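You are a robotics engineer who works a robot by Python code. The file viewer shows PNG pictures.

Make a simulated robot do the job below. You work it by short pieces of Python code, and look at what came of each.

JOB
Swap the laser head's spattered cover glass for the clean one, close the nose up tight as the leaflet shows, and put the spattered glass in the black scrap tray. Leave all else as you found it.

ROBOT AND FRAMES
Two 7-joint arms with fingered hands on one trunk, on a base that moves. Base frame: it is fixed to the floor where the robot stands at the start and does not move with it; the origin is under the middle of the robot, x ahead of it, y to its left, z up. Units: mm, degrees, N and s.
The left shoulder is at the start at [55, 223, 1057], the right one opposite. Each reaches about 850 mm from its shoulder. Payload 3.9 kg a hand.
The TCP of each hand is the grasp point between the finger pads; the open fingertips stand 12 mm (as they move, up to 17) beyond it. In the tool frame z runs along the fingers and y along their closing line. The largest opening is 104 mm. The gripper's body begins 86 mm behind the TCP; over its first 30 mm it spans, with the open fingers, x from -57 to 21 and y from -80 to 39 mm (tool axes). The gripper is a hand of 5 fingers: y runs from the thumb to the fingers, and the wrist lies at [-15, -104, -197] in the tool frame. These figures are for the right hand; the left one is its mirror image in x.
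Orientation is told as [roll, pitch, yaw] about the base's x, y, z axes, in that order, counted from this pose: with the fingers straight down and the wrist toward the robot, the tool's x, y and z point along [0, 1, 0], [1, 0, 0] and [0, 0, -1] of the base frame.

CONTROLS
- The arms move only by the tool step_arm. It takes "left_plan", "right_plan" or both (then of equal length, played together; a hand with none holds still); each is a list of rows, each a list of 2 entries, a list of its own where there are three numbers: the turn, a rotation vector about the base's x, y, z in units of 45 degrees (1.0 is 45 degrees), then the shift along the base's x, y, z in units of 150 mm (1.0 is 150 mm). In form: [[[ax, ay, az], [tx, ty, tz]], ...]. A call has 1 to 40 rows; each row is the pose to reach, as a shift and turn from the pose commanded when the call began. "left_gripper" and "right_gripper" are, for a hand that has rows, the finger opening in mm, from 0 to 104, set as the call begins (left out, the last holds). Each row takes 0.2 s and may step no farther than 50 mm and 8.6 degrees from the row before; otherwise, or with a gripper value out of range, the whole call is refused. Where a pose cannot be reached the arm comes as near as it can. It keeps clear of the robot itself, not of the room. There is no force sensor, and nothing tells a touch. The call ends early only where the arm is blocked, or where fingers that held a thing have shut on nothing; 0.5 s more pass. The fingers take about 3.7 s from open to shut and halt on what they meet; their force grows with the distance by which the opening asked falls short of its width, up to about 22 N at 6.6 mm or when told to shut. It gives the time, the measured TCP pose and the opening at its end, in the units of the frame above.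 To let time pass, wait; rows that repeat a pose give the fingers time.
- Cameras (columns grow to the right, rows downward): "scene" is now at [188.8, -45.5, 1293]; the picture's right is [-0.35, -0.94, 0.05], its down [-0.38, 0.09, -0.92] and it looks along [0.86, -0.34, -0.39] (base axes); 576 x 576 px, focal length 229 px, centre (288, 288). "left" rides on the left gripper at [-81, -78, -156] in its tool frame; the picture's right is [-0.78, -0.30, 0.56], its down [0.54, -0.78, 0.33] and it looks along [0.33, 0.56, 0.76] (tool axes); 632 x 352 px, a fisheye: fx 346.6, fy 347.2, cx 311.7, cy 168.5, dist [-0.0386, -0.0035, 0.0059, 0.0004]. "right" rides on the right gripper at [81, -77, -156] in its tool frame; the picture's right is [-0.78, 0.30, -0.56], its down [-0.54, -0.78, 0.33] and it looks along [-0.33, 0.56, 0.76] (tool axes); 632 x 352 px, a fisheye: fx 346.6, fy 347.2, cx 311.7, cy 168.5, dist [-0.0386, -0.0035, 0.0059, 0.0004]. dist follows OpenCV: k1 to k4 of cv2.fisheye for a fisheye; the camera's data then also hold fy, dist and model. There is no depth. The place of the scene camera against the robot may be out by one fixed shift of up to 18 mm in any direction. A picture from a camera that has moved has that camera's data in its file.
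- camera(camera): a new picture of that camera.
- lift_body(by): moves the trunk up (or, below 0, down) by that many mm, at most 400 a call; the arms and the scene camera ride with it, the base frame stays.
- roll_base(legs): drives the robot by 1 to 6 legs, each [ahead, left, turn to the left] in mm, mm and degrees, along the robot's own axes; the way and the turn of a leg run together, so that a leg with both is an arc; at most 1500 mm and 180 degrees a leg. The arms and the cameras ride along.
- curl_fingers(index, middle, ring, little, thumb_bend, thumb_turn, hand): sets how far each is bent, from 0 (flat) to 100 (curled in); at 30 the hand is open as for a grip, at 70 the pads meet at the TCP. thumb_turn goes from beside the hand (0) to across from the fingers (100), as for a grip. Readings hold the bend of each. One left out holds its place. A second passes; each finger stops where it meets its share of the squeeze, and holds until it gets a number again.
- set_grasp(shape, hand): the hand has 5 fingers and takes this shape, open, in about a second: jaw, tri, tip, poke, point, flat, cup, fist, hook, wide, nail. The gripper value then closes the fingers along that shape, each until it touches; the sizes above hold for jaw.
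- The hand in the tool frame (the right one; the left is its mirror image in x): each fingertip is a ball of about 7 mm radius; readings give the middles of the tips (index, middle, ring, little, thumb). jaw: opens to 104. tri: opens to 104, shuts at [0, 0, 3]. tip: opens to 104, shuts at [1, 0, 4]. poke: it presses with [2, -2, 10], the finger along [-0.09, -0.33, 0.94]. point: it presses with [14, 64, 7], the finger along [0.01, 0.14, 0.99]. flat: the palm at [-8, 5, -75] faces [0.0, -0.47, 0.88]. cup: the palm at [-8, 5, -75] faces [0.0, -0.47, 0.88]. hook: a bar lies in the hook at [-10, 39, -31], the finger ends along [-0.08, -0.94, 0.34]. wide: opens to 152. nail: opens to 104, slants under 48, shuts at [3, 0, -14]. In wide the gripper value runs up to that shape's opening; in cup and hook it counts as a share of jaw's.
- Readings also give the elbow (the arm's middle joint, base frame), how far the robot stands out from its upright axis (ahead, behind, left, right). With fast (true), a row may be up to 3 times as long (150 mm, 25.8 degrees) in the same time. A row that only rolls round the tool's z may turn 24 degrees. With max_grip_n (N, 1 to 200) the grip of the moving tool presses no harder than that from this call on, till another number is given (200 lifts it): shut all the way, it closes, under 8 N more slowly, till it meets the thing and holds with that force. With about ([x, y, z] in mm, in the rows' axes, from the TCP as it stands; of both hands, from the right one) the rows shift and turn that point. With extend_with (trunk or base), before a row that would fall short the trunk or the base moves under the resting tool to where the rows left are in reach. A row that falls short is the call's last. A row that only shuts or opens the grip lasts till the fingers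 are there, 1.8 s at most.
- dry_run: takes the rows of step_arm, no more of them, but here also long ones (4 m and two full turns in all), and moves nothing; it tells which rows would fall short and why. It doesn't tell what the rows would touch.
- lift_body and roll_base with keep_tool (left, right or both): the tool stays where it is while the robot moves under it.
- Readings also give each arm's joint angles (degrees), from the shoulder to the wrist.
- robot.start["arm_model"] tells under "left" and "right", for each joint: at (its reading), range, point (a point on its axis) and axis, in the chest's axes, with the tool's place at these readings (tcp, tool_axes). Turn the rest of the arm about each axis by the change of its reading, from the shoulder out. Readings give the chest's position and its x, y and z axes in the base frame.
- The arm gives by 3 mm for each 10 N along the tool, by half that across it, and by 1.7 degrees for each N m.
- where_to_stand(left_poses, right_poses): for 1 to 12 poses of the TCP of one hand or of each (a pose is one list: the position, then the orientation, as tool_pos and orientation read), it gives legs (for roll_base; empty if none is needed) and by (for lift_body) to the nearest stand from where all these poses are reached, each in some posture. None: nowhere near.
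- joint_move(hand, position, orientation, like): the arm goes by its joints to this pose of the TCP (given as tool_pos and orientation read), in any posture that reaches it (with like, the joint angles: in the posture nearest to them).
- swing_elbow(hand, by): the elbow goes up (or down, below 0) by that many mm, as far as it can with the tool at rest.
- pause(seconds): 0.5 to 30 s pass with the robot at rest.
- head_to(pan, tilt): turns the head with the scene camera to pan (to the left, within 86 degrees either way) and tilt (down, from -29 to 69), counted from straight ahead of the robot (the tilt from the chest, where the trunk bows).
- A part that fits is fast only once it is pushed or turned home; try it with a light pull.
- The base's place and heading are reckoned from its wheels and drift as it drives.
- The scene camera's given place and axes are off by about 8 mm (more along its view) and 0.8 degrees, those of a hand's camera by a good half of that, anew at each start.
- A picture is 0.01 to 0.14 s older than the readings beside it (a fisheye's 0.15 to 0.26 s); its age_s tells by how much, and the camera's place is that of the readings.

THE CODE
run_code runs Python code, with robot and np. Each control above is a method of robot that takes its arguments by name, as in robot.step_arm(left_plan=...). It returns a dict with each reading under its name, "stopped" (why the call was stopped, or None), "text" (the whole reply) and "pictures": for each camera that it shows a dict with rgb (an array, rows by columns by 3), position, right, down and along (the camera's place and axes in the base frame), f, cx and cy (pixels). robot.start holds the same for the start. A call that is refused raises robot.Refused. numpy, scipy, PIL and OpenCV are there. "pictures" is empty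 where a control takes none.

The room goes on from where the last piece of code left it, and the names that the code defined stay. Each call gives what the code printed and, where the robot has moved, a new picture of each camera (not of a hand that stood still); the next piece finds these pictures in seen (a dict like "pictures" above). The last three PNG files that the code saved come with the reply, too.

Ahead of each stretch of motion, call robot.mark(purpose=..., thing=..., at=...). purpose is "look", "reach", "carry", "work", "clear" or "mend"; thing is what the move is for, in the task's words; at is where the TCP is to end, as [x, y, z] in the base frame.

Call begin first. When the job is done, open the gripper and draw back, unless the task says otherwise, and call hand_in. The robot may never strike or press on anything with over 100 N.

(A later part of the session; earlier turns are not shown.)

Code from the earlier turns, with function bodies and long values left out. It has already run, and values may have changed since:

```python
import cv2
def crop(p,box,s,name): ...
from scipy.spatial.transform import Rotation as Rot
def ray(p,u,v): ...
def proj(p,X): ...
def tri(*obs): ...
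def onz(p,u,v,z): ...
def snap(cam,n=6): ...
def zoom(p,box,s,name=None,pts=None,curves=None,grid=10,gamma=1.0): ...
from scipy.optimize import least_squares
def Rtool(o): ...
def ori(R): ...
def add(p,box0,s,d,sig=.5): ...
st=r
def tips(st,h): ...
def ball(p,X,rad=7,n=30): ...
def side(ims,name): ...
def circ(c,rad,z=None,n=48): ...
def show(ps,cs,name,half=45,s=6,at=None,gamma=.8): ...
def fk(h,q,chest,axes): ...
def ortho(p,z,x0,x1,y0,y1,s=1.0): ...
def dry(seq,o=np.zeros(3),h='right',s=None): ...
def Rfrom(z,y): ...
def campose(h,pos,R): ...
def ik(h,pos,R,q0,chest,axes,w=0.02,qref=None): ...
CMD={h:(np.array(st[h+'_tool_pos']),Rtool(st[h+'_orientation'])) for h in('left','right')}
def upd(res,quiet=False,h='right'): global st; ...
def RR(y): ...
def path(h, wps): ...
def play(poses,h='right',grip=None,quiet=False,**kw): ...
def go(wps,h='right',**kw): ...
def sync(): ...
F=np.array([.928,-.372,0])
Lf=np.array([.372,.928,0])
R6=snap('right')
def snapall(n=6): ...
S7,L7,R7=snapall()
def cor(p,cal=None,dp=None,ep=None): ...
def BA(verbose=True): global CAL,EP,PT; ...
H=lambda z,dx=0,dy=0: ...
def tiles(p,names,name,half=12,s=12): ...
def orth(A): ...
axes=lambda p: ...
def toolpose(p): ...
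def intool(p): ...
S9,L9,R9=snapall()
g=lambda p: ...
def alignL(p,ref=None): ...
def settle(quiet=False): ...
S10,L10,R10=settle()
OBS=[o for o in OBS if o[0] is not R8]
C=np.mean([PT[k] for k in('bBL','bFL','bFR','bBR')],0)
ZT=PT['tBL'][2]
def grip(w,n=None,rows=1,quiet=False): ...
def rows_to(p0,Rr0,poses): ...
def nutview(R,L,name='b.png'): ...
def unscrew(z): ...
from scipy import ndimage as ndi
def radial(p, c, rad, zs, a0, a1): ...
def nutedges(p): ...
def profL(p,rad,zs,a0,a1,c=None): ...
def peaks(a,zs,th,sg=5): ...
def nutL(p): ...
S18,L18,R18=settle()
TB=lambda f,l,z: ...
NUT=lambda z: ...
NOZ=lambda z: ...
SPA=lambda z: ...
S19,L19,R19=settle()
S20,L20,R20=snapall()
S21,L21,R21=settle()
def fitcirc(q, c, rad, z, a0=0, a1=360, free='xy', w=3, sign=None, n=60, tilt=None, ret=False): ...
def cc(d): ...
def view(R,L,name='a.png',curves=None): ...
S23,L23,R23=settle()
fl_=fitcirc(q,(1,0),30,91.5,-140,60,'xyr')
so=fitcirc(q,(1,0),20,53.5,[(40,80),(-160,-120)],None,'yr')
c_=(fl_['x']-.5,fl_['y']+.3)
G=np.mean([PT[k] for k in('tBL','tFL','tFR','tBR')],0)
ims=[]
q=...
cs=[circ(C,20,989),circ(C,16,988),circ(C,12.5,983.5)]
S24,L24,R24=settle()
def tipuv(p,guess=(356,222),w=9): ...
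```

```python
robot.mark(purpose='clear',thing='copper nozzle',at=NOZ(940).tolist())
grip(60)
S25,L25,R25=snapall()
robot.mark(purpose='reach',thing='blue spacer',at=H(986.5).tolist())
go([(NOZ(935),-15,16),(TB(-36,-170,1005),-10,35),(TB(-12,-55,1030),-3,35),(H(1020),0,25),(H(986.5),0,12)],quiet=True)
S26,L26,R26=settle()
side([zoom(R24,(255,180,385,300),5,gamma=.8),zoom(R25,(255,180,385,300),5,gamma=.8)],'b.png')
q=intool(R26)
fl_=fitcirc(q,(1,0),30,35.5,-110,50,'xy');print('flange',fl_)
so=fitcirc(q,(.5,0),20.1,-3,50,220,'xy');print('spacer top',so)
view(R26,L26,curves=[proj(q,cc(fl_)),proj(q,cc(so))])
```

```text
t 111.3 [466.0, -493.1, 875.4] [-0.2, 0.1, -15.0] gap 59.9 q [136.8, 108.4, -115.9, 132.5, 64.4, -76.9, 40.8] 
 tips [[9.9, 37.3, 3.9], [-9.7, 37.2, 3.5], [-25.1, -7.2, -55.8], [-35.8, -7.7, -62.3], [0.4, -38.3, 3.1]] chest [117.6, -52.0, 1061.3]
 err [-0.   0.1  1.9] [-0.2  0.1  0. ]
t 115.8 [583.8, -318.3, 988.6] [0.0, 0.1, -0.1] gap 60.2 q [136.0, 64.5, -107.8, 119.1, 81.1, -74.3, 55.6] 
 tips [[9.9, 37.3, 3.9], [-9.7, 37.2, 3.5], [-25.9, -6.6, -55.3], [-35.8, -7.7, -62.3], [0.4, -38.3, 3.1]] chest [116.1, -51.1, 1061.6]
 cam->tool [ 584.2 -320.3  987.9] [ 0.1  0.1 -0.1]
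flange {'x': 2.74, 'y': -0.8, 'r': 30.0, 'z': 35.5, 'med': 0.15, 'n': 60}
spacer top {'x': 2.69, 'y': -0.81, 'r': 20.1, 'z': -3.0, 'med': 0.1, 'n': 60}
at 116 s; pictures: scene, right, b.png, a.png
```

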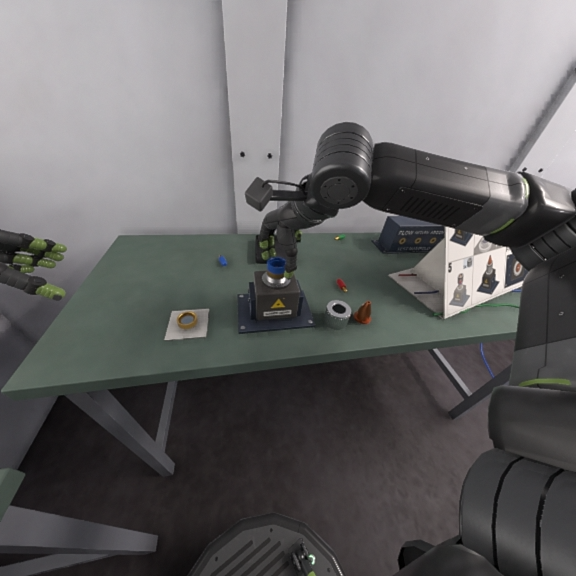

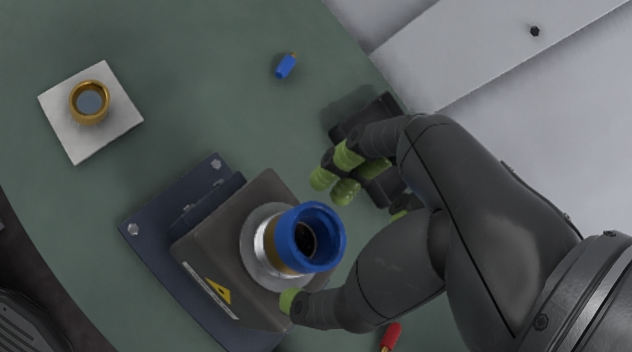

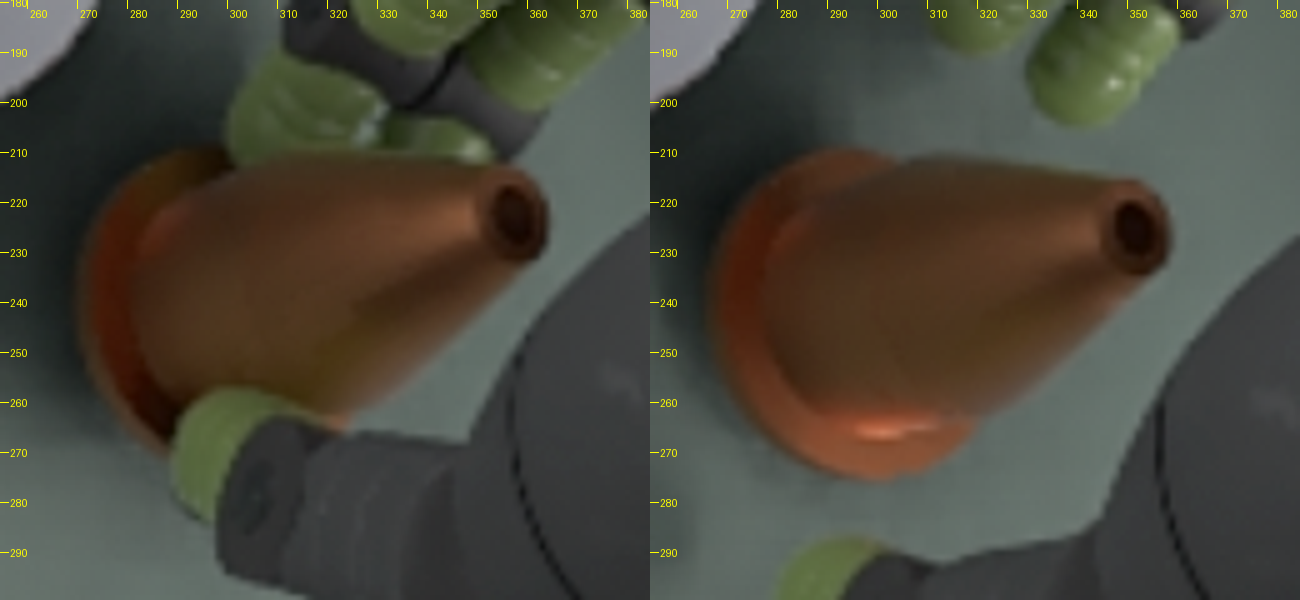

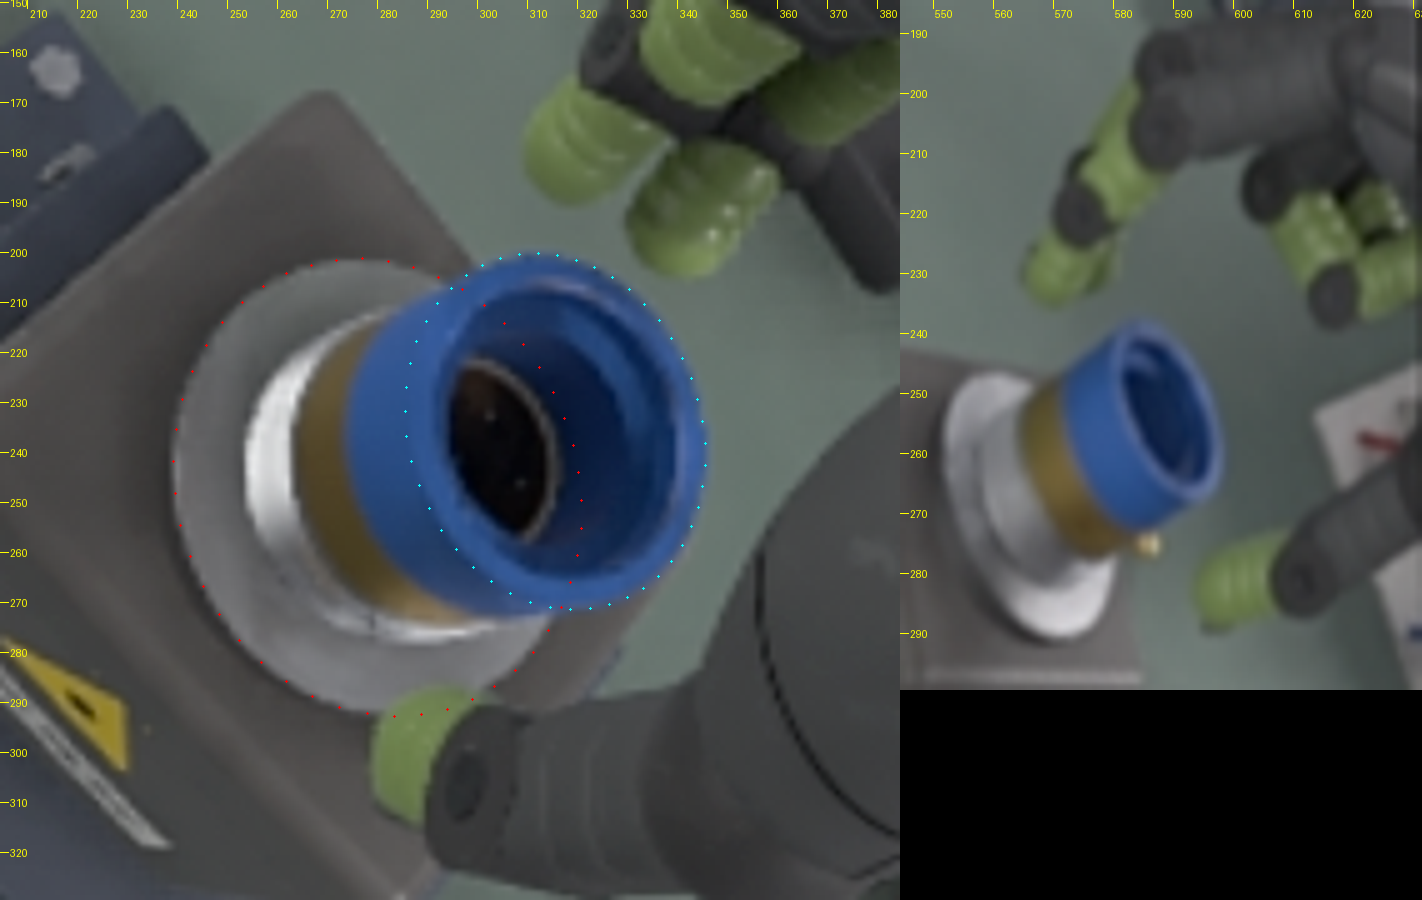

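```python
EZ=np.array([0,0,1.])
LM={n:(PT[n],F,Lf) for n in('bBL','bFL','bFR','bBR','tBL','tBR','tFR','tFL')};LM['dot']=(PT['dot'],Lf,EZ)
def rect(q,X,a,b,h,s=.25):
    t=np.arange(-h,h+s/2,s);U,V=np.meshgrid(t,t)
    uv=proj(q,X+U.reshape(-1,1)*a+V.reshape(-1,1)*b).reshape(U.shape+(2,)).astype(np.float32)
    if uv.min()<0 or uv[...,0].max()>631 or uv[...,1].max()>351: return None
    return cv2.remap(g(q),uv[...,0],uv[...,1],cv2.INTER_CUBIC)
REFS={n:[o[0] for o in OBS if o[1]==n and o[0]['cam']=='right' and o[0].get('ep')!=0] for n in LM}
def match(q,n):
    X,a,b=LM[n];best=None;h=7 if n!='dot' else 10
    I=rect(q,X,a,b,h+4)
    if I is None: return None
    for ref in REFS[n]:
        T=rect(cor(ref),X,a,b,h)
        if T is None: continue
        m=cv2.matchTemplate(I,T,cv2.TM_CCOEFF_NORMED);i,j=np.unravel_index(m.argmax(),m.shape)
        if 0<i<m.shape[0]-1 and 0<j<m.shape[1]-1 and(best is None or m[i,j]>best[0]):
            di=.5*(m[i-1,j]-m[i+1,j])/(m[i-1,j]-2*m[i,j]+m[i+1,j]);dj=.5*(m[i,j-1]-m[i,j+1])/(m[i,j-1]-2*m[i,j]+m[i,j+1])
            best=(m[i,j],proj(q,X+((j+dj)*.25-4)*a+((i+di)*.25-4)*b)[0])
    return best if best and best[0]>.88 else None
ZF=950.0
def locate(p,flange=True,verbose=True):
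    p['dp']=None;q=cor(p);M={n:match(q,n) for n in LM};M={n:m for n,m in M.items() if m}
    tp,Rt=toolpose(p);s_=p['st'];E=None
    if flange:
        yaw=ori(Rt)[2];d,E=fitcirc(q,C,30,ZF,yaw+60,yaw+165,'xy',w=4,ret=True)
    def tool(dp):
        q2=cor(p,dp=dp);Mx=axes(q2)@axes(q).T;return q2['position']+Mx@(tp-q['position']),Mx@Rt,q2
    def f(dp):
        t2,R2,q2=tool(dp);r=[(t2-tp)/.8,(t2-s_['right_tool_pos'])/.8,dp[:3]/.1,Rot.from_matrix(R2@Rtool(s_['right_orientation']).T).as_rotvec(degrees=True)/.12]
        r+=[(proj(q2,LM[n][0])[0]-m[1])/.3 for n,m in M.items()]
        if E is not None: r.append(np.array([np.linalg.norm(onz(q2,u,v,ZF)[:2]-C[:2])-30 for u,v in E[::4]])/.25)
        return np.concatenate(r)
    s=least_squares(f,np.zeros(6),loss='soft_l1',diff_step=None);p['dp']=s.x;t2,R2,q2=tool(s.x);p['tool']=(t2,R2)
    if verbose: print('true tool',np.round(t2,2).tolist(),'rel C',np.round(t2[:2]-C[:2],2).tolist(),np.round(ori(R2),2).tolist(),'cost',round(s.cost,1),list(M))
    return t2,R2
for p in(R7,R10,R21,R23,R26):
    p2=dict(p);t2,R2=locate(p2,False);y=ori(R2)[2];print('   flange',fitcirc(cor(p2),C,30,950,y+60,y+165,'z'),fitcirc(cor(p2),C,30,950,y+60,y+165,'xy'))
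for p in(R18,R9):
    p2=dict(p);t2,R2=locate(p2,False);y=ori(R2)[2];print('   flange',fitcirc(cor(p2),C,30,950,y+60,y+165,'z'),fitcirc(cor(p2),C,30,950,y+60,y+165,'xy'))
```

```text
true tool [555.26, -360.72, 1110.43] rel C [-29.54, -42.87] [-0.04, -0.16, 4.8] cost 1.3 ['bBL', 'bFL', 'bFR', 'bBR', 'tBL', 'tBR', 'tFR', 'tFL', 'dot']
   flange {'x': 584.8, 'y': -317.86, 'r': 30.0, 'z': 950.96, 'med': 0.19, 'n': 60} {'x': 585.09, 'y': -317.88, 'r': 30.0, 'z': 950.0, 'med': 0.19, 'n': 60}
true tool [585.63, -317.2, 987.29] rel C [0.83, 0.66] [-0.36, -0.32, 20.36] cost 3.7 ['bBL', 'bFL', 'tBL', 'tBR', 'tFR', 'tFL', 'dot']
   flange {'x': 584.8, 'y': -317.86, 'r': 30.0, 'z': 950.72, 'med': 0.2, 'n': 60} {'x': 584.95, 'y': -318.19, 'r': 30.0, 'z': 950.0, 'med': 0.11, 'n': 60}
true tool [585.59, -319.5, 1007.8] rel C [0.79, -1.64] [0.01, 0.23, -0.34] cost 6.3 ['bBL', 'bFL', 'tBL', 'tBR', 'tFR', 'tFL', 'dot']
   flange {'x': 584.8, 'y': -317.86, 'r': 30.0, 'z': 951.01, 'med': 0.19, 'n': 60} {'x': 585.03, 'y': -318.16, 'r': 30.0, 'z': 950.0, 'med': 0.11, 'n': 60}
true tool [585.51, -319.14, 1043.04] rel C [0.71, -1.29] [-0.02, 0.17, -0.34] cost 5.5 ['bBL', 'bFL', 'tBL', 'tBR', 'tFR', 'tFL', 'dot']
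   flange {'x': 584.8, 'y': -317.86, 'r': 30.0, 'z': 950.69, 'med': 0.2, 'n': 60} {'x': 585.09, 'y': -317.93, 'r': 30.0, 'z': 950.0, 'med': 0.1, 'n': 60}
true tool [584.75, -320.2, 988.33] rel C [-0.05, -2.34] [0.03, 0.08, -0.04] cost 5.8 ['bBL', 'bFL', 'tBL', 'tBR', 'tFR', 'tFL', 'dot']
   flange {'x': 584.8, 'y': -317.86, 'r': 30.0, 'z': 950.74, 'med': 0.2, 'n': 60} {'x': 584.79, 'y': -318.2, 'r': 30.0, 'z': 950.0, 'med': 0.18, 'n': 60}
true tool [584.38, -317.61, 1033.7] rel C [-0.42, 0.25] [0.25, -0.12, 119.92] cost 2.2 ['bFR', 'bBR']
   flange {'x': 584.8, 'y': -317.86, 'r': 30.0, 'z': 950.34, 'med': 0.2, 'n': 60} {'x': 585.16, 'y': -317.91, 'r': 30.0, 'z': 950.0, 'med': 0.1, 'n': 60}
true tool [585.26, -318.66, 987.65] rel C [0.46, -0.8] [-0.08, 0.0, -69.94] cost 2.9 ['bBL', 'tBR']
   flange {'x': 584.8, 'y': -317.86, 'r': 30.0, 'z': 950.43, 'med': 0.2, 'n': 60} {'x': 584.57, 'y': -317.9, 'r': 30.0, 'z': 950.0, 'med': 0.19, 'n': 59}
at 116 s; pictures: none, as the robot has not moved
```

```python
ZF=950.6
t2,R2=locate(R26);q=cor(R26)
print('spacer top',fitcirc(q,C,20,989.5,-130,40,'z'),fitcirc(q,C,20,990,-130,40,'xyr'),'spacer bottom',fitcirc(q,C,20,974,70,200,'z'),'ring bottom',fitcirc(q,C,20,962,70,200,'z'))
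OFF=CMD['right'][0]-t2;print(OFF)
go([(H(986.5)+OFF,0,1.5)]+[(H(986.5)+OFF,0)]*3,grip=0,max_grip_n=12,quiet=True)
S27,L27,R27=settle();t2,R2=locate(R27);q=cor(R27)
print('spacer top',fitcirc(q,C,20,990,-130,-30,'xy'),'spacer bottom',fitcirc(q,C,20,974,70,160,'z'))
view(R27,L27)
```

```text
true tool [584.91, -320.05, 988.29] rel C [0.11, -2.19] [-0.0, 0.1, -0.03] cost 8.2 ['bBL', 'bFL', 'tBL', 'tBR', 'tFR', 'tFL', 'dot']
spacer top {'x': 584.8, 'y': -317.86, 'r': 20.0, 'z': 990.47, 'med': 0.2, 'n': 60} {'x': 584.92, 'y': -318.26, 'r': 20.07, 'z': 990.0, 'med': 0.11, 'n': 60} spacer bottom {'x': 584.8, 'y': -317.86, 'r': 20.0, 'z': 976.54, 'med': 0.1, 'n': 58} ring bottom {'x': 584.8, 'y': -317.86, 'r': 20.0, 'z': 962.27, 'med': 0.2, 'n': 60}
[-0.1  2.2 -1.8]
t 117.8 [584.8, -316.9, 985.2] [0.0, 0.1, -0.1] gap 32.6 q [135.7, 64.1, -107.8, 119.2, 80.8, -74.2, 56.1] 
 tips [[9.0, 22.6, 3.5], [-8.1, 23.2, 3.6], [-25.6, -6.3, -61.3], [-35.3, -8.1, -67.0], [0.3, -26.1, 3.1]] chest [116.1, -51.1, 1061.6]
 cam->tool [ 583.8 -317.9  986.1] [ 0.1  0.1 -0. ]
true tool [585.76, -317.67, 986.01] rel C [0.96, 0.18] [0.04, 0.12, -0.02] cost 7.6 ['bBL', 'bFL', 'tBL', 'tBR', 'tFR', 'tFL']
spacer top {'x': 584.51, 'y': -318.49, 'r': 20.0, 'z': 990.0, 'med': 0.1, 'n': 60} spacer bottom {'x': 584.8, 'y': -317.86, 'r': 20.0, 'z': 976.52, 'med': 0.45, 'n': 60}
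at 118 s; pictures: scene, right, a.png
```

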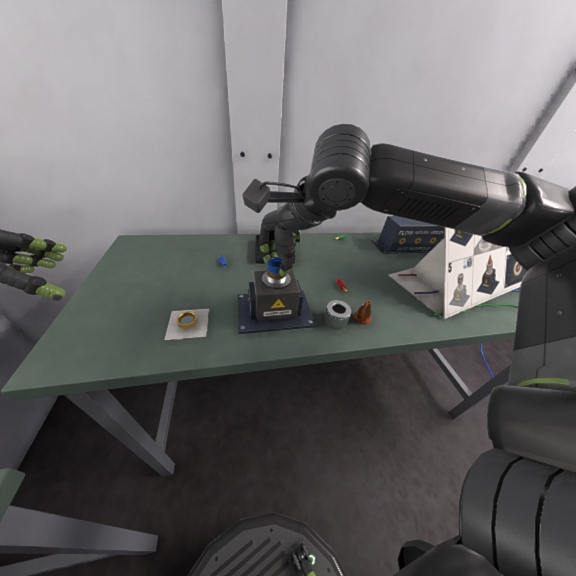

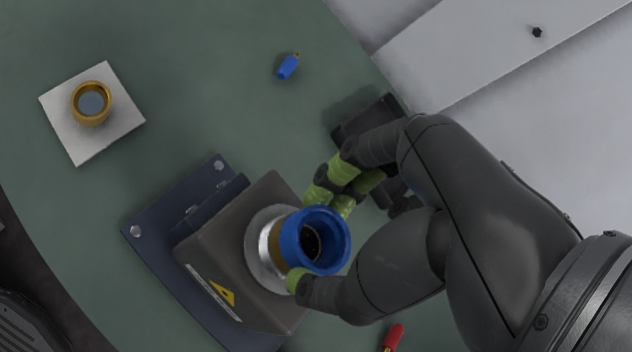

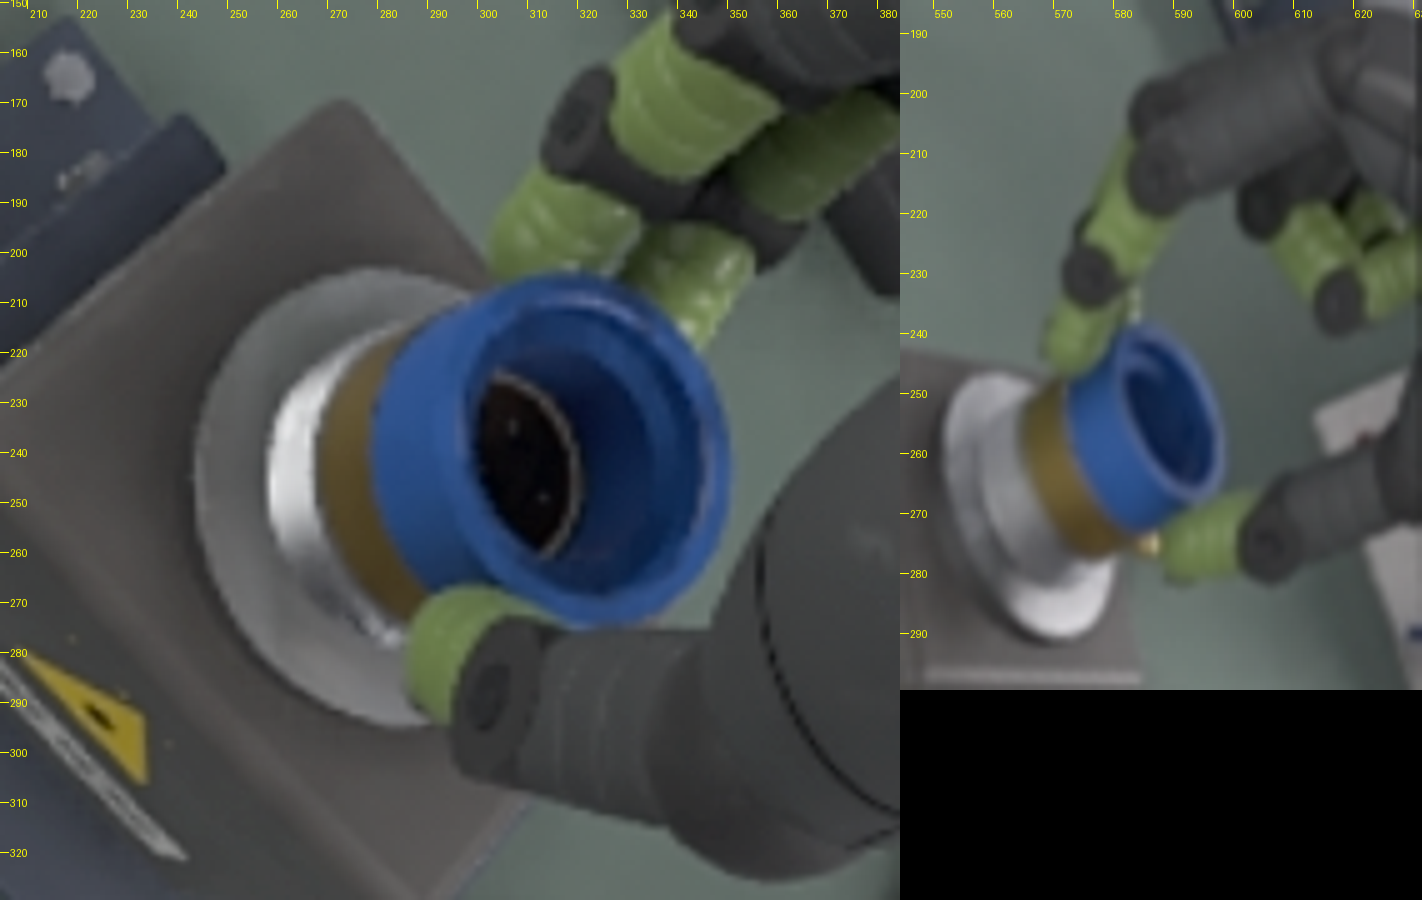

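```python
robot.mark(purpose='carry',thing='blue spacer',at=H(1022).tolist())
go([(H(996)+OFF,0,2.5),(H(1022)+OFF,0,9)],quiet=True)
S28,L28,R28=settle();t2,R2=locate(R28);q=cor(R28)
print('spacer in hand',fitcirc(intool(R27),(0,-1),20,-4.5,[(120,230)],None,'xy'),fitcirc(intool(R28),(0,-1),20,-4.5,[(120,230)],None,'xy'))
view(R28,L28)
zoom(S28,(245,215,315,295),10,'b.png',gamma=.7)
# table height from the nut and the nozzle as they stand
for p in(R24,R25,R20,R19): locate(p,False)
d1=fitcirc(cor(R25),NUT(0),15.5,891,0,360,'xy',w=5);print(d1)
for z in(889,891,893): print(z,fitcirc(cor(R25),(d1['x'],d1['y']),15.5,z,60,220,'xy'),fitcirc(cor(R20),(d1['x'],d1['y']),15.5,z,30,200,'xy'))
print(tri((cor(R25),351.2,225.2),(cor(S28),367.5,300.5)))
```

```text
t 120.2 [585.0, -314.6, 1020.5] [0.0, 0.1, 0.0] gap 32.6 q [138.9, 62.3, -106.3, 116.1, 85.1, -76.9, 53.9] 
 tips [[9.0, 22.6, 3.5], [-8.1, 23.2, 3.6], [-25.6, -5.5, -65.2], [-36.8, -6.0, -70.1], [0.3, -26.1, 3.1]] chest [116.1, -52.5, 1062.0]
 cam->tool [ 584.9 -315.6 1020.5] [-0.   0.   0.1]
true tool [585.74, -316.21, 1020.81] rel C [0.94, 1.65] [-0.01, 0.04, 0.05] cost 5.2 ['bBL', 'bFL', 'tBL', 'tBR', 'tFR', 'tFL']
spacer in hand {'x': -0.46, 'y': -1.54, 'r': 20.0, 'z': -4.5, 'med': 0.11, 'n': 28} {'x': -0.33, 'y': -1.65, 'r': 20.0, 'z': -4.5, 'med': 0.11, 'n': 28}
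true tool [466.14, -494.81, 874.8] rel C [-118.66, -176.96] [-0.26, 0.18, -15.06] cost 1.3 ['bBR']
true tool [465.41, -493.69, 874.81] rel C [-119.39, -175.84] [-0.3, 0.09, -15.0] cost 1.3 ['bBR']
true tool [491.4, -429.05, 882.13] rel C [-93.4, -111.19] [0.16, 0.22, -20.08] cost 2.5 ['bBR', 'dot']
true tool [492.32, -430.01, 892.01] rel C [-92.48, -112.16] [0.24, 0.14, -20.05] cost 6.1 ['bFL', 'bBR', 'dot']
{'x': 490.61, 'y': -428.67, 'r': 15.5, 'z': 891.0, 'med': 0.28, 'n': 42}
889 {'x': 491.34, 'y': -429.12, 'r': 15.5, 'z': 889.0, 'med': 0.29, 'n': 56} {'x': 491.49, 'y': -430.1, 'r': 15.5, 'z': 889.0, 'med': 0.27, 'n': 51}
891 {'x': 490.38, 'y': -428.74, 'r': 15.5, 'z': 891.0, 'med': 0.21, 'n': 57} {'x': 490.85, 'y': -428.88, 'r': 15.5, 'z': 891.0, 'med': 0.27, 'n': 54}
893 {'x': 489.42, 'y': -428.36, 'r': 15.5, 'z': 893.0, 'med': 0.19, 'n': 60} {'x': 490.21, 'y': -427.69, 'r': 15.5, 'z': 893.0, 'med': 0.3, 'n': 60}
(array([ 458.2, -475.9,  923.6]), [0.8, 0.8])
at 120 s; pictures: scene, right, a.png, b.png
```

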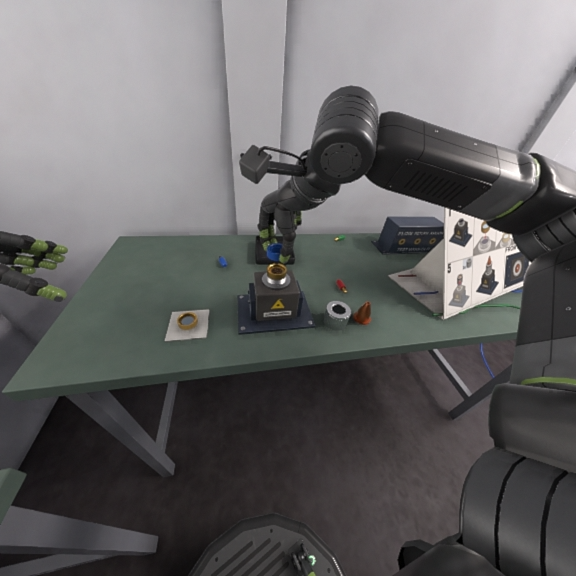

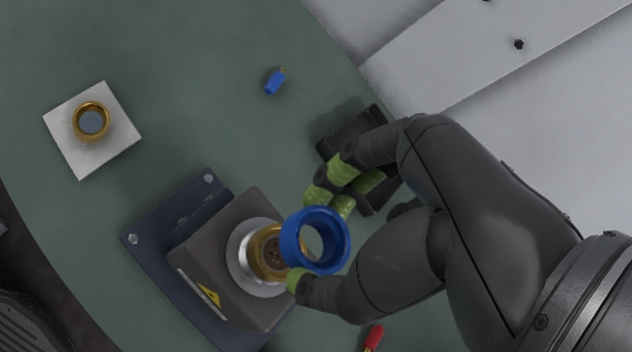

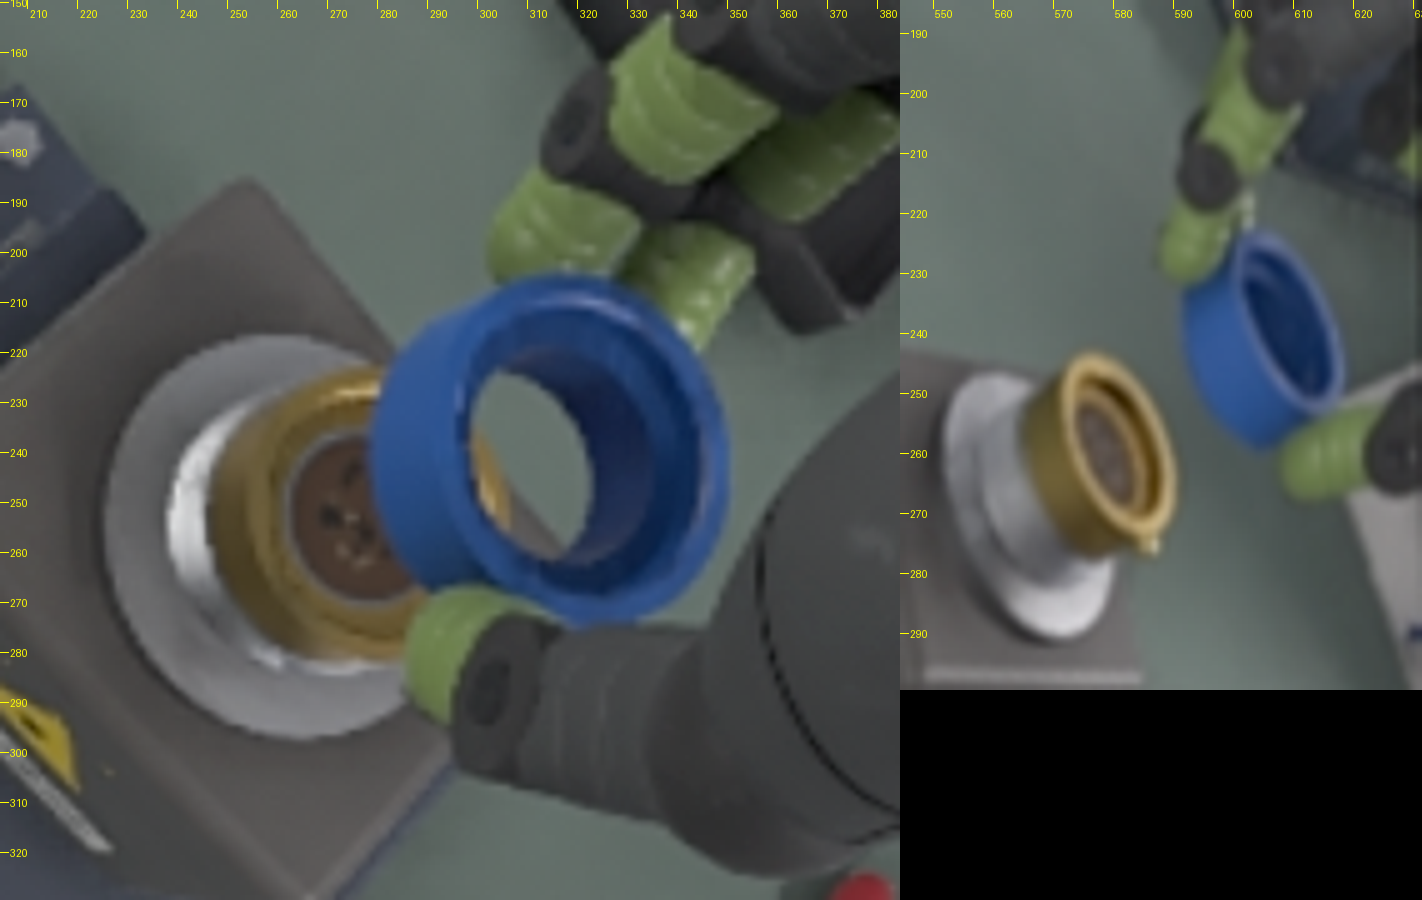

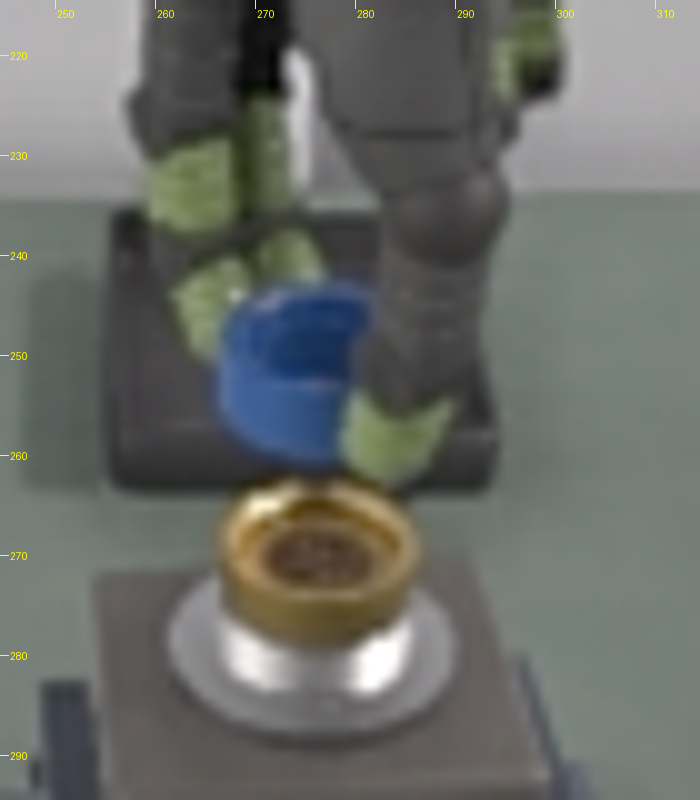

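```python
q=intool(R28)
print('ledge',fitcirc(q,(-.33,-1.65),12.5,.5,90,200,'zr'),'bore bottom',fitcirc(q,(-.33,-1.65),12.5,13,80,200,'z'),fitcirc(q,(-.33,-1.65),12.5,13,80,200,'zr'),'outer bottom',fitcirc(q,(-.33,-1.65),20,9.5,-60,20,'z'))
robot.mark(purpose='carry',thing='blue spacer',at=SPA(862.5).tolist())
go([(TB(-15,-70,1020),-3,25),(TB(-40,-240,975),-8,35),(SPA(930),-10,25),(SPA(876),-10,18),(SPA(862.5),-10,3.5)],quiet=True)
S29,L29,R29=settle();print(st['right_elbow'])
side([zoom(R28,(255,180,385,300),5,gamma=.8),zoom(R29,(255,180,385,300),5,gamma=.8)],'a.png')
print(fitcirc(intool(R29),(0,-1),20,-4.5,[(120,230)],None,'xy'))
```

```text
ledge {'x': -0.33, 'y': -1.65, 'r': 12.63, 'z': 0.56, 'med': 0.2, 'n': 60} bore bottom {'x': -0.33, 'y': -1.65, 'r': 12.5, 'z': 12.97, 'med': 0.2, 'n': 60} {'x': -0.33, 'y': -1.65, 'r': 12.27, 'z': 12.61, 'med': 0.2, 'n': 60} outer bottom {'x': -0.33, 'y': -1.65, 'r': 20.0, 'z': 9.44, 'med': 0.2, 'n': 60}
t 124.8 [441.9, -556.7, 862.8] [-0.2, -0.2, -9.8] gap 33.6 q [141.0, 119.1, -114.7, 124.0, 70.2, -75.7, 16.5] 
 tips [[8.0, 22.1, 4.4], [-8.7, 22.2, 4.3], [-25.2, -4.3, -66.2], [-37.2, -5.8, -71.1], [0.2, -26.3, 2.7]] chest [115.9, -53.2, 1063.0]
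 cam->tool [ 440.6 -557.7  863.3] [-0.2 -0.1 -9.9]
[50.9, -568.9, 957.1]
{'x': -0.54, 'y': -1.46, 'r': 20.0, 'z': -4.5, 'med': 0.19, 'n': 27}
at 125 s; pictures: scene, right, a.png
```

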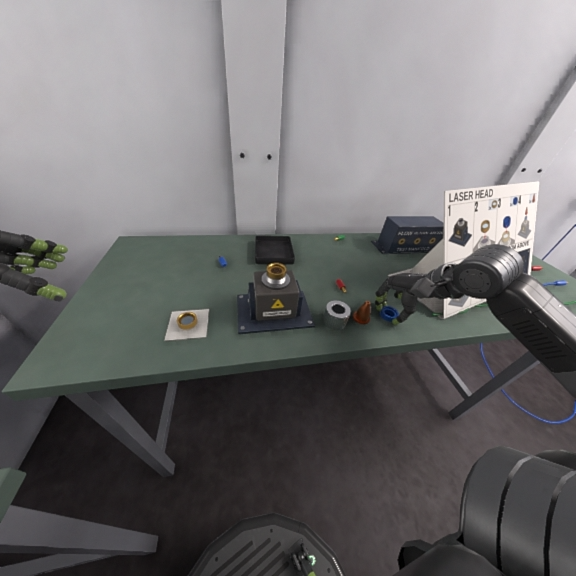

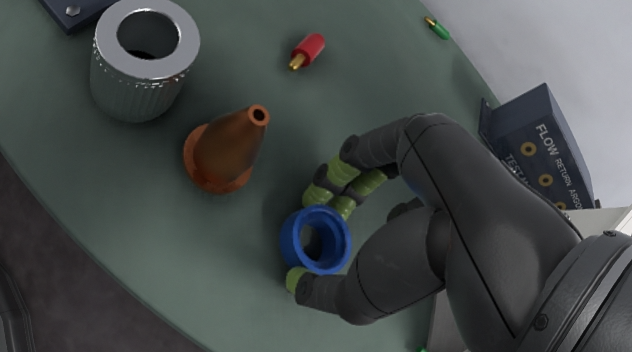

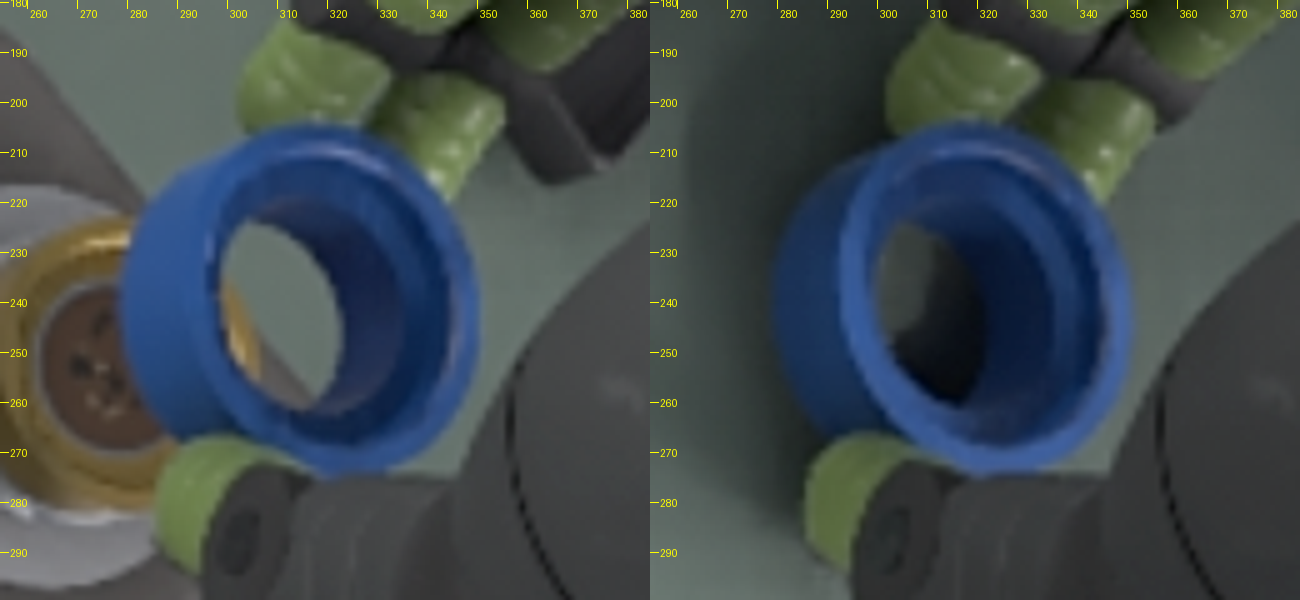

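```python
robot.mark(purpose='clear',thing='blue spacer',at=SPA(935).tolist())
grip(58)
S30,L30,R30=snapall()
print('spacer released',fitcirc(intool(R30),(0,-1),20,-4.5,[(60,230)],None,'xy'),fitcirc(intool(R30),(-.5,-1),20,-4.5,[(60,230)],None,'yz'))
robot.mark(purpose='reach',thing='spattered glass',at=H(972).tolist())
OFF=np.array([-.5,1.2,-1.2])
go([(SPA(885),-10,8),(SPA(940),-10,20),(TB(-36,-200,995),-7,35),(TB(-12,-60,1012),-2,35),(H(1003)+OFF,0,25),(H(972)+OFF,0,11)],quiet=True)
S31,L31,R31=settle();t2,R2=locate(R31);q=cor(R31)
d=fitcirc(q,C,20,976.5,-130,40,'xy');print('old top',d,fitcirc(q,C,20,976.5,-130,40,'z'),fitcirc(q,C,20,976.5,-130,40,'xyr'))
view(R31,L31,curves=[proj(q,cc(d))])
```

```text
t 126.5 [440.7, -557.2, 863.8] [-0.2, -0.2, -9.8] gap 58.1 q [141.0, 119.2, -114.7, 124.0, 70.2, -75.6, 16.5] 
 tips [[8.4, 35.8, 4.0], [-8.4, 36.2, 4.3], [-25.8, -7.1, -55.4], [-35.6, -7.9, -63.6], [-0.5, -36.7, 3.0]] chest [115.9, -53.4, 1063.0]
 err [-0.  -0.9  1.3] [-0.2 -0.2  0.2]
spacer released {'x': -1.35, 'y': -1.49, 'r': 20.0, 'z': -4.5, 'med': 0.1, 'n': 43} {'x': -0.5, 'y': -2.18, 'r': 20.0, 'z': -5.61, 'med': 0.12, 'n': 43}
t 131.4 [585.6, -317.5, 971.6] [-0.1, 0.3, 0.1] gap 58.1 q [134.7, 64.5, -109.5, 120.1, 79.0, -72.5, 57.2] 
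 tips [[8.4, 35.8, 4.0], [-8.4, 36.2, 4.3], [-24.8, -7.4, -55.1], [-36.2, -8.0, -62.1], [-0.5, -36.7, 3.0]] chest [117.1, -50.8, 1063.3]
 cam->tool [ 584.4 -317.9  971.6] [0.  0.2 0. ]
true tool [585.05, -317.8, 972.3] rel C [0.25, 0.05] [0.01, 0.26, 0.06] cost 5.8 ['bBL', 'bFL', 'tBL', 'tBR', 'tFR', 'tFL', 'dot']
old top {'x': 584.35, 'y': -317.75, 'r': 20.0, 'z': 976.5, 'med': 0.13, 'n': 58} {'x': 584.8, 'y': -317.86, 'r': 20.0, 'z': 976.1, 'med': 0.27, 'n': 59} {'x': 584.34, 'y': -317.73, 'r': 20.02, 'z': 976.5, 'med': 0.11, 'n': 58}
at 131 s; pictures: scene, right, a.png
```

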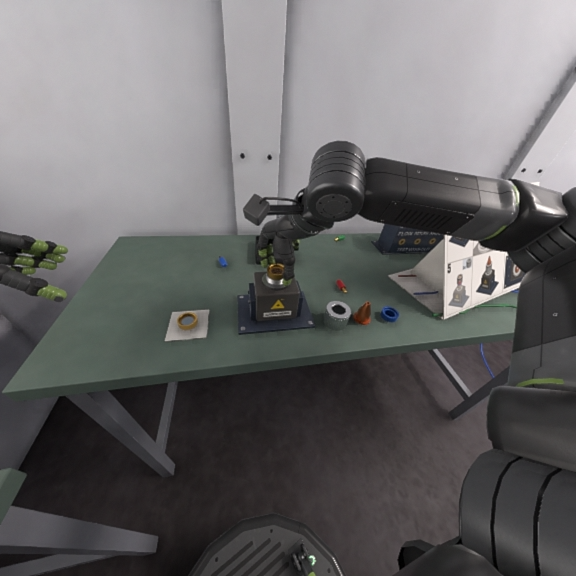

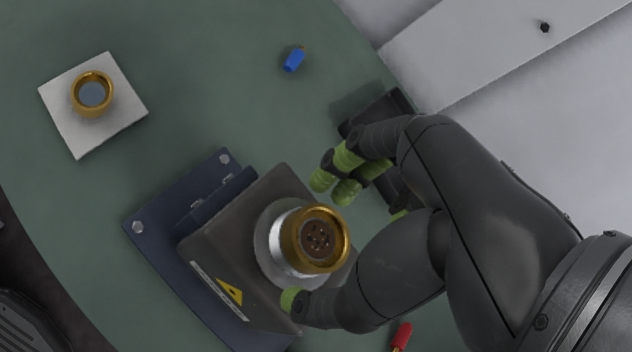

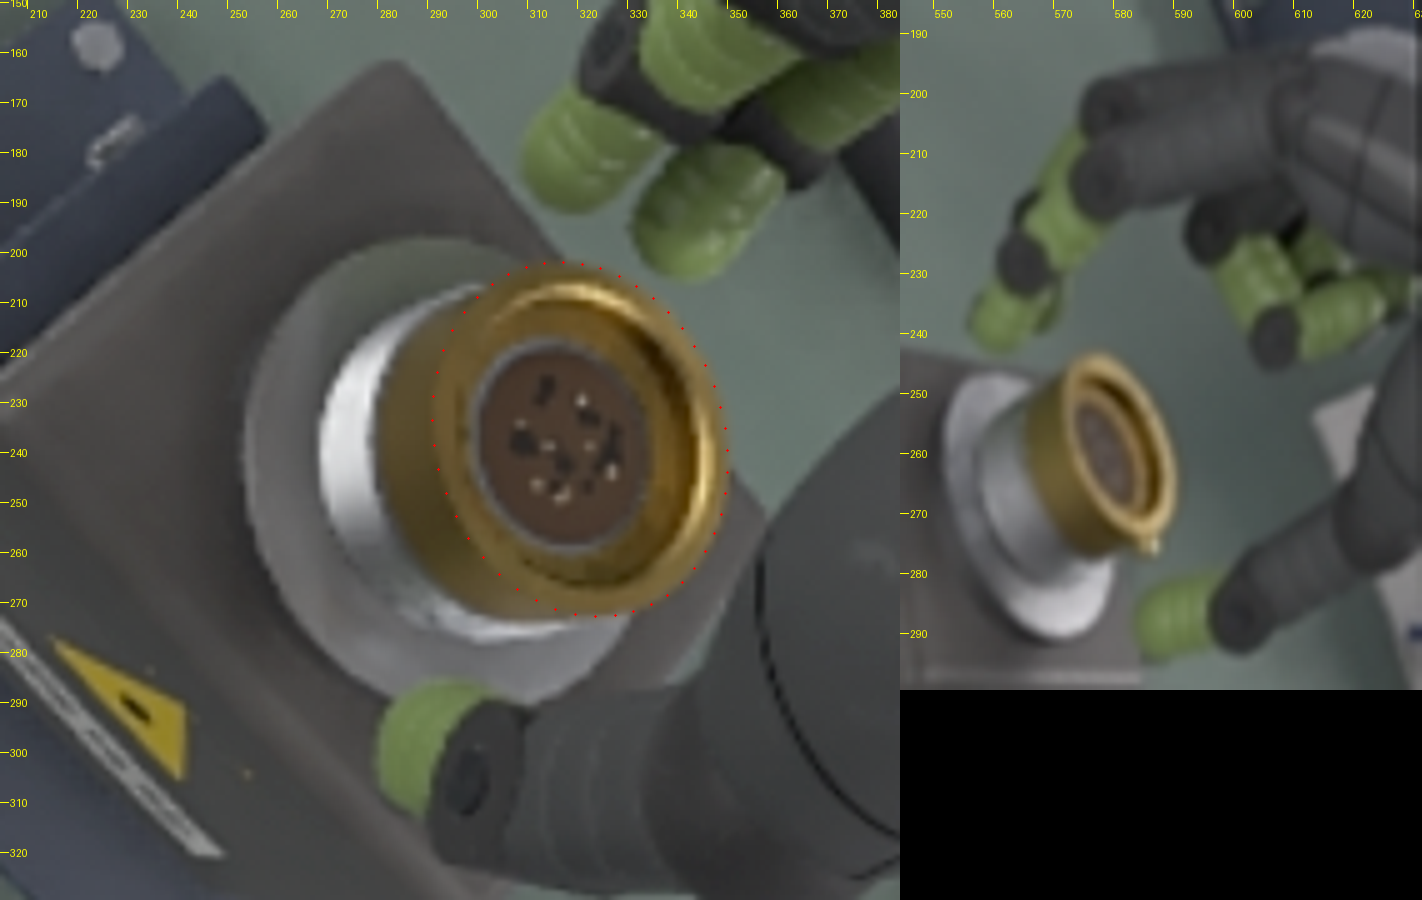

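```python
grip(0,n=12,rows=3,quiet=True)
S32,L32,R32=snapall();locate(R32);print(st['right_finger_gap'])
assert 28<st['right_finger_gap']<38
robot.mark(purpose='carry',thing='spattered glass',at=H(1015).tolist())
go([(H(982)+OFF,0,2.5),(H(1000)+OFF,0,9),(TB(25,-3,1012),0,15)],quiet=True)
S33,L33,R33=settle();t2,R2=locate(R33);q=cor(R33)
print('in hand',fitcirc(intool(R32),(0,-1),20,-4.5,[(120,230)],None,'xy'),fitcirc(intool(R33),(0,-1),20,-4.5,[(120,230)],None,'xy'))
view(R33,L33)
# tray rim corners
TR=[tri((cor(R6),30+736/4,140/4),(cor(L7),350+555/4,130+178/4),(cor(R7),835/3,420/3))[0],tri((cor(R6),30+865/4,333/4),(cor(L7),350+753/4,130+252/4),(cor(R7),957/3,622/3))[0],tri((cor(R6),30+1070/4,244/4),(cor(L7),350+692/4,130+46/4))[0],tri((cor(R6),30+940/4,76/4),(cor(R7),1002/3,339/3))[0]]
print(np.array(TR),np.mean(TR,0))
```

```text
true tool [585.32, -317.79, 972.35] rel C [0.52, 0.07] [-0.0, 0.24, 0.04] cost 7.6 ['bBL', 'bFL', 'tBL', 'tBR', 'tFR', 'tFL', 'dot']
33.2
t 136.5 [607.5, -330.7, 1011.6] [-0.1, 0.3, 0.1] gap 32.9 q [138.3, 62.0, -108.7, 111.7, 84.8, -74.0, 50.0] 
 tips [[9.6, 22.0, 4.1], [-8.7, 23.0, 4.3], [-26.6, -5.6, -65.3], [-37.3, -5.6, -69.9], [0.3, -25.2, 3.4]] chest [116.7, -51.3, 1062.1]
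 cam->tool [ 608.5 -331.7 1012.4] [-0.1  0.2  0.1]
true tool [607.97, -331.76, 1012.39] rel C [23.17, -13.9] [-0.04, 0.22, 0.06] cost 8.0 ['bBL', 'bFL', 'tBL', 'tBR', 'tFR', 'tFL', 'dot']
in hand {'x': 0.18, 'y': -1.23, 'r': 20.0, 'z': -4.5, 'med': 0.11, 'n': 28} {'x': 0.42, 'y': -1.25, 'r': 20.0, 'z': -4.5, 'med': 0.16, 'n': 28}
[[ 785.2 -366.8  867.6]
 [ 730.1 -467.5  873.3]
 [ 852.4 -526.4  874.9]
 [ 901.1 -423.6  873.8]] [ 817.2 -446.1  872.4]
at 136 s; pictures: scene, right, a.png
```

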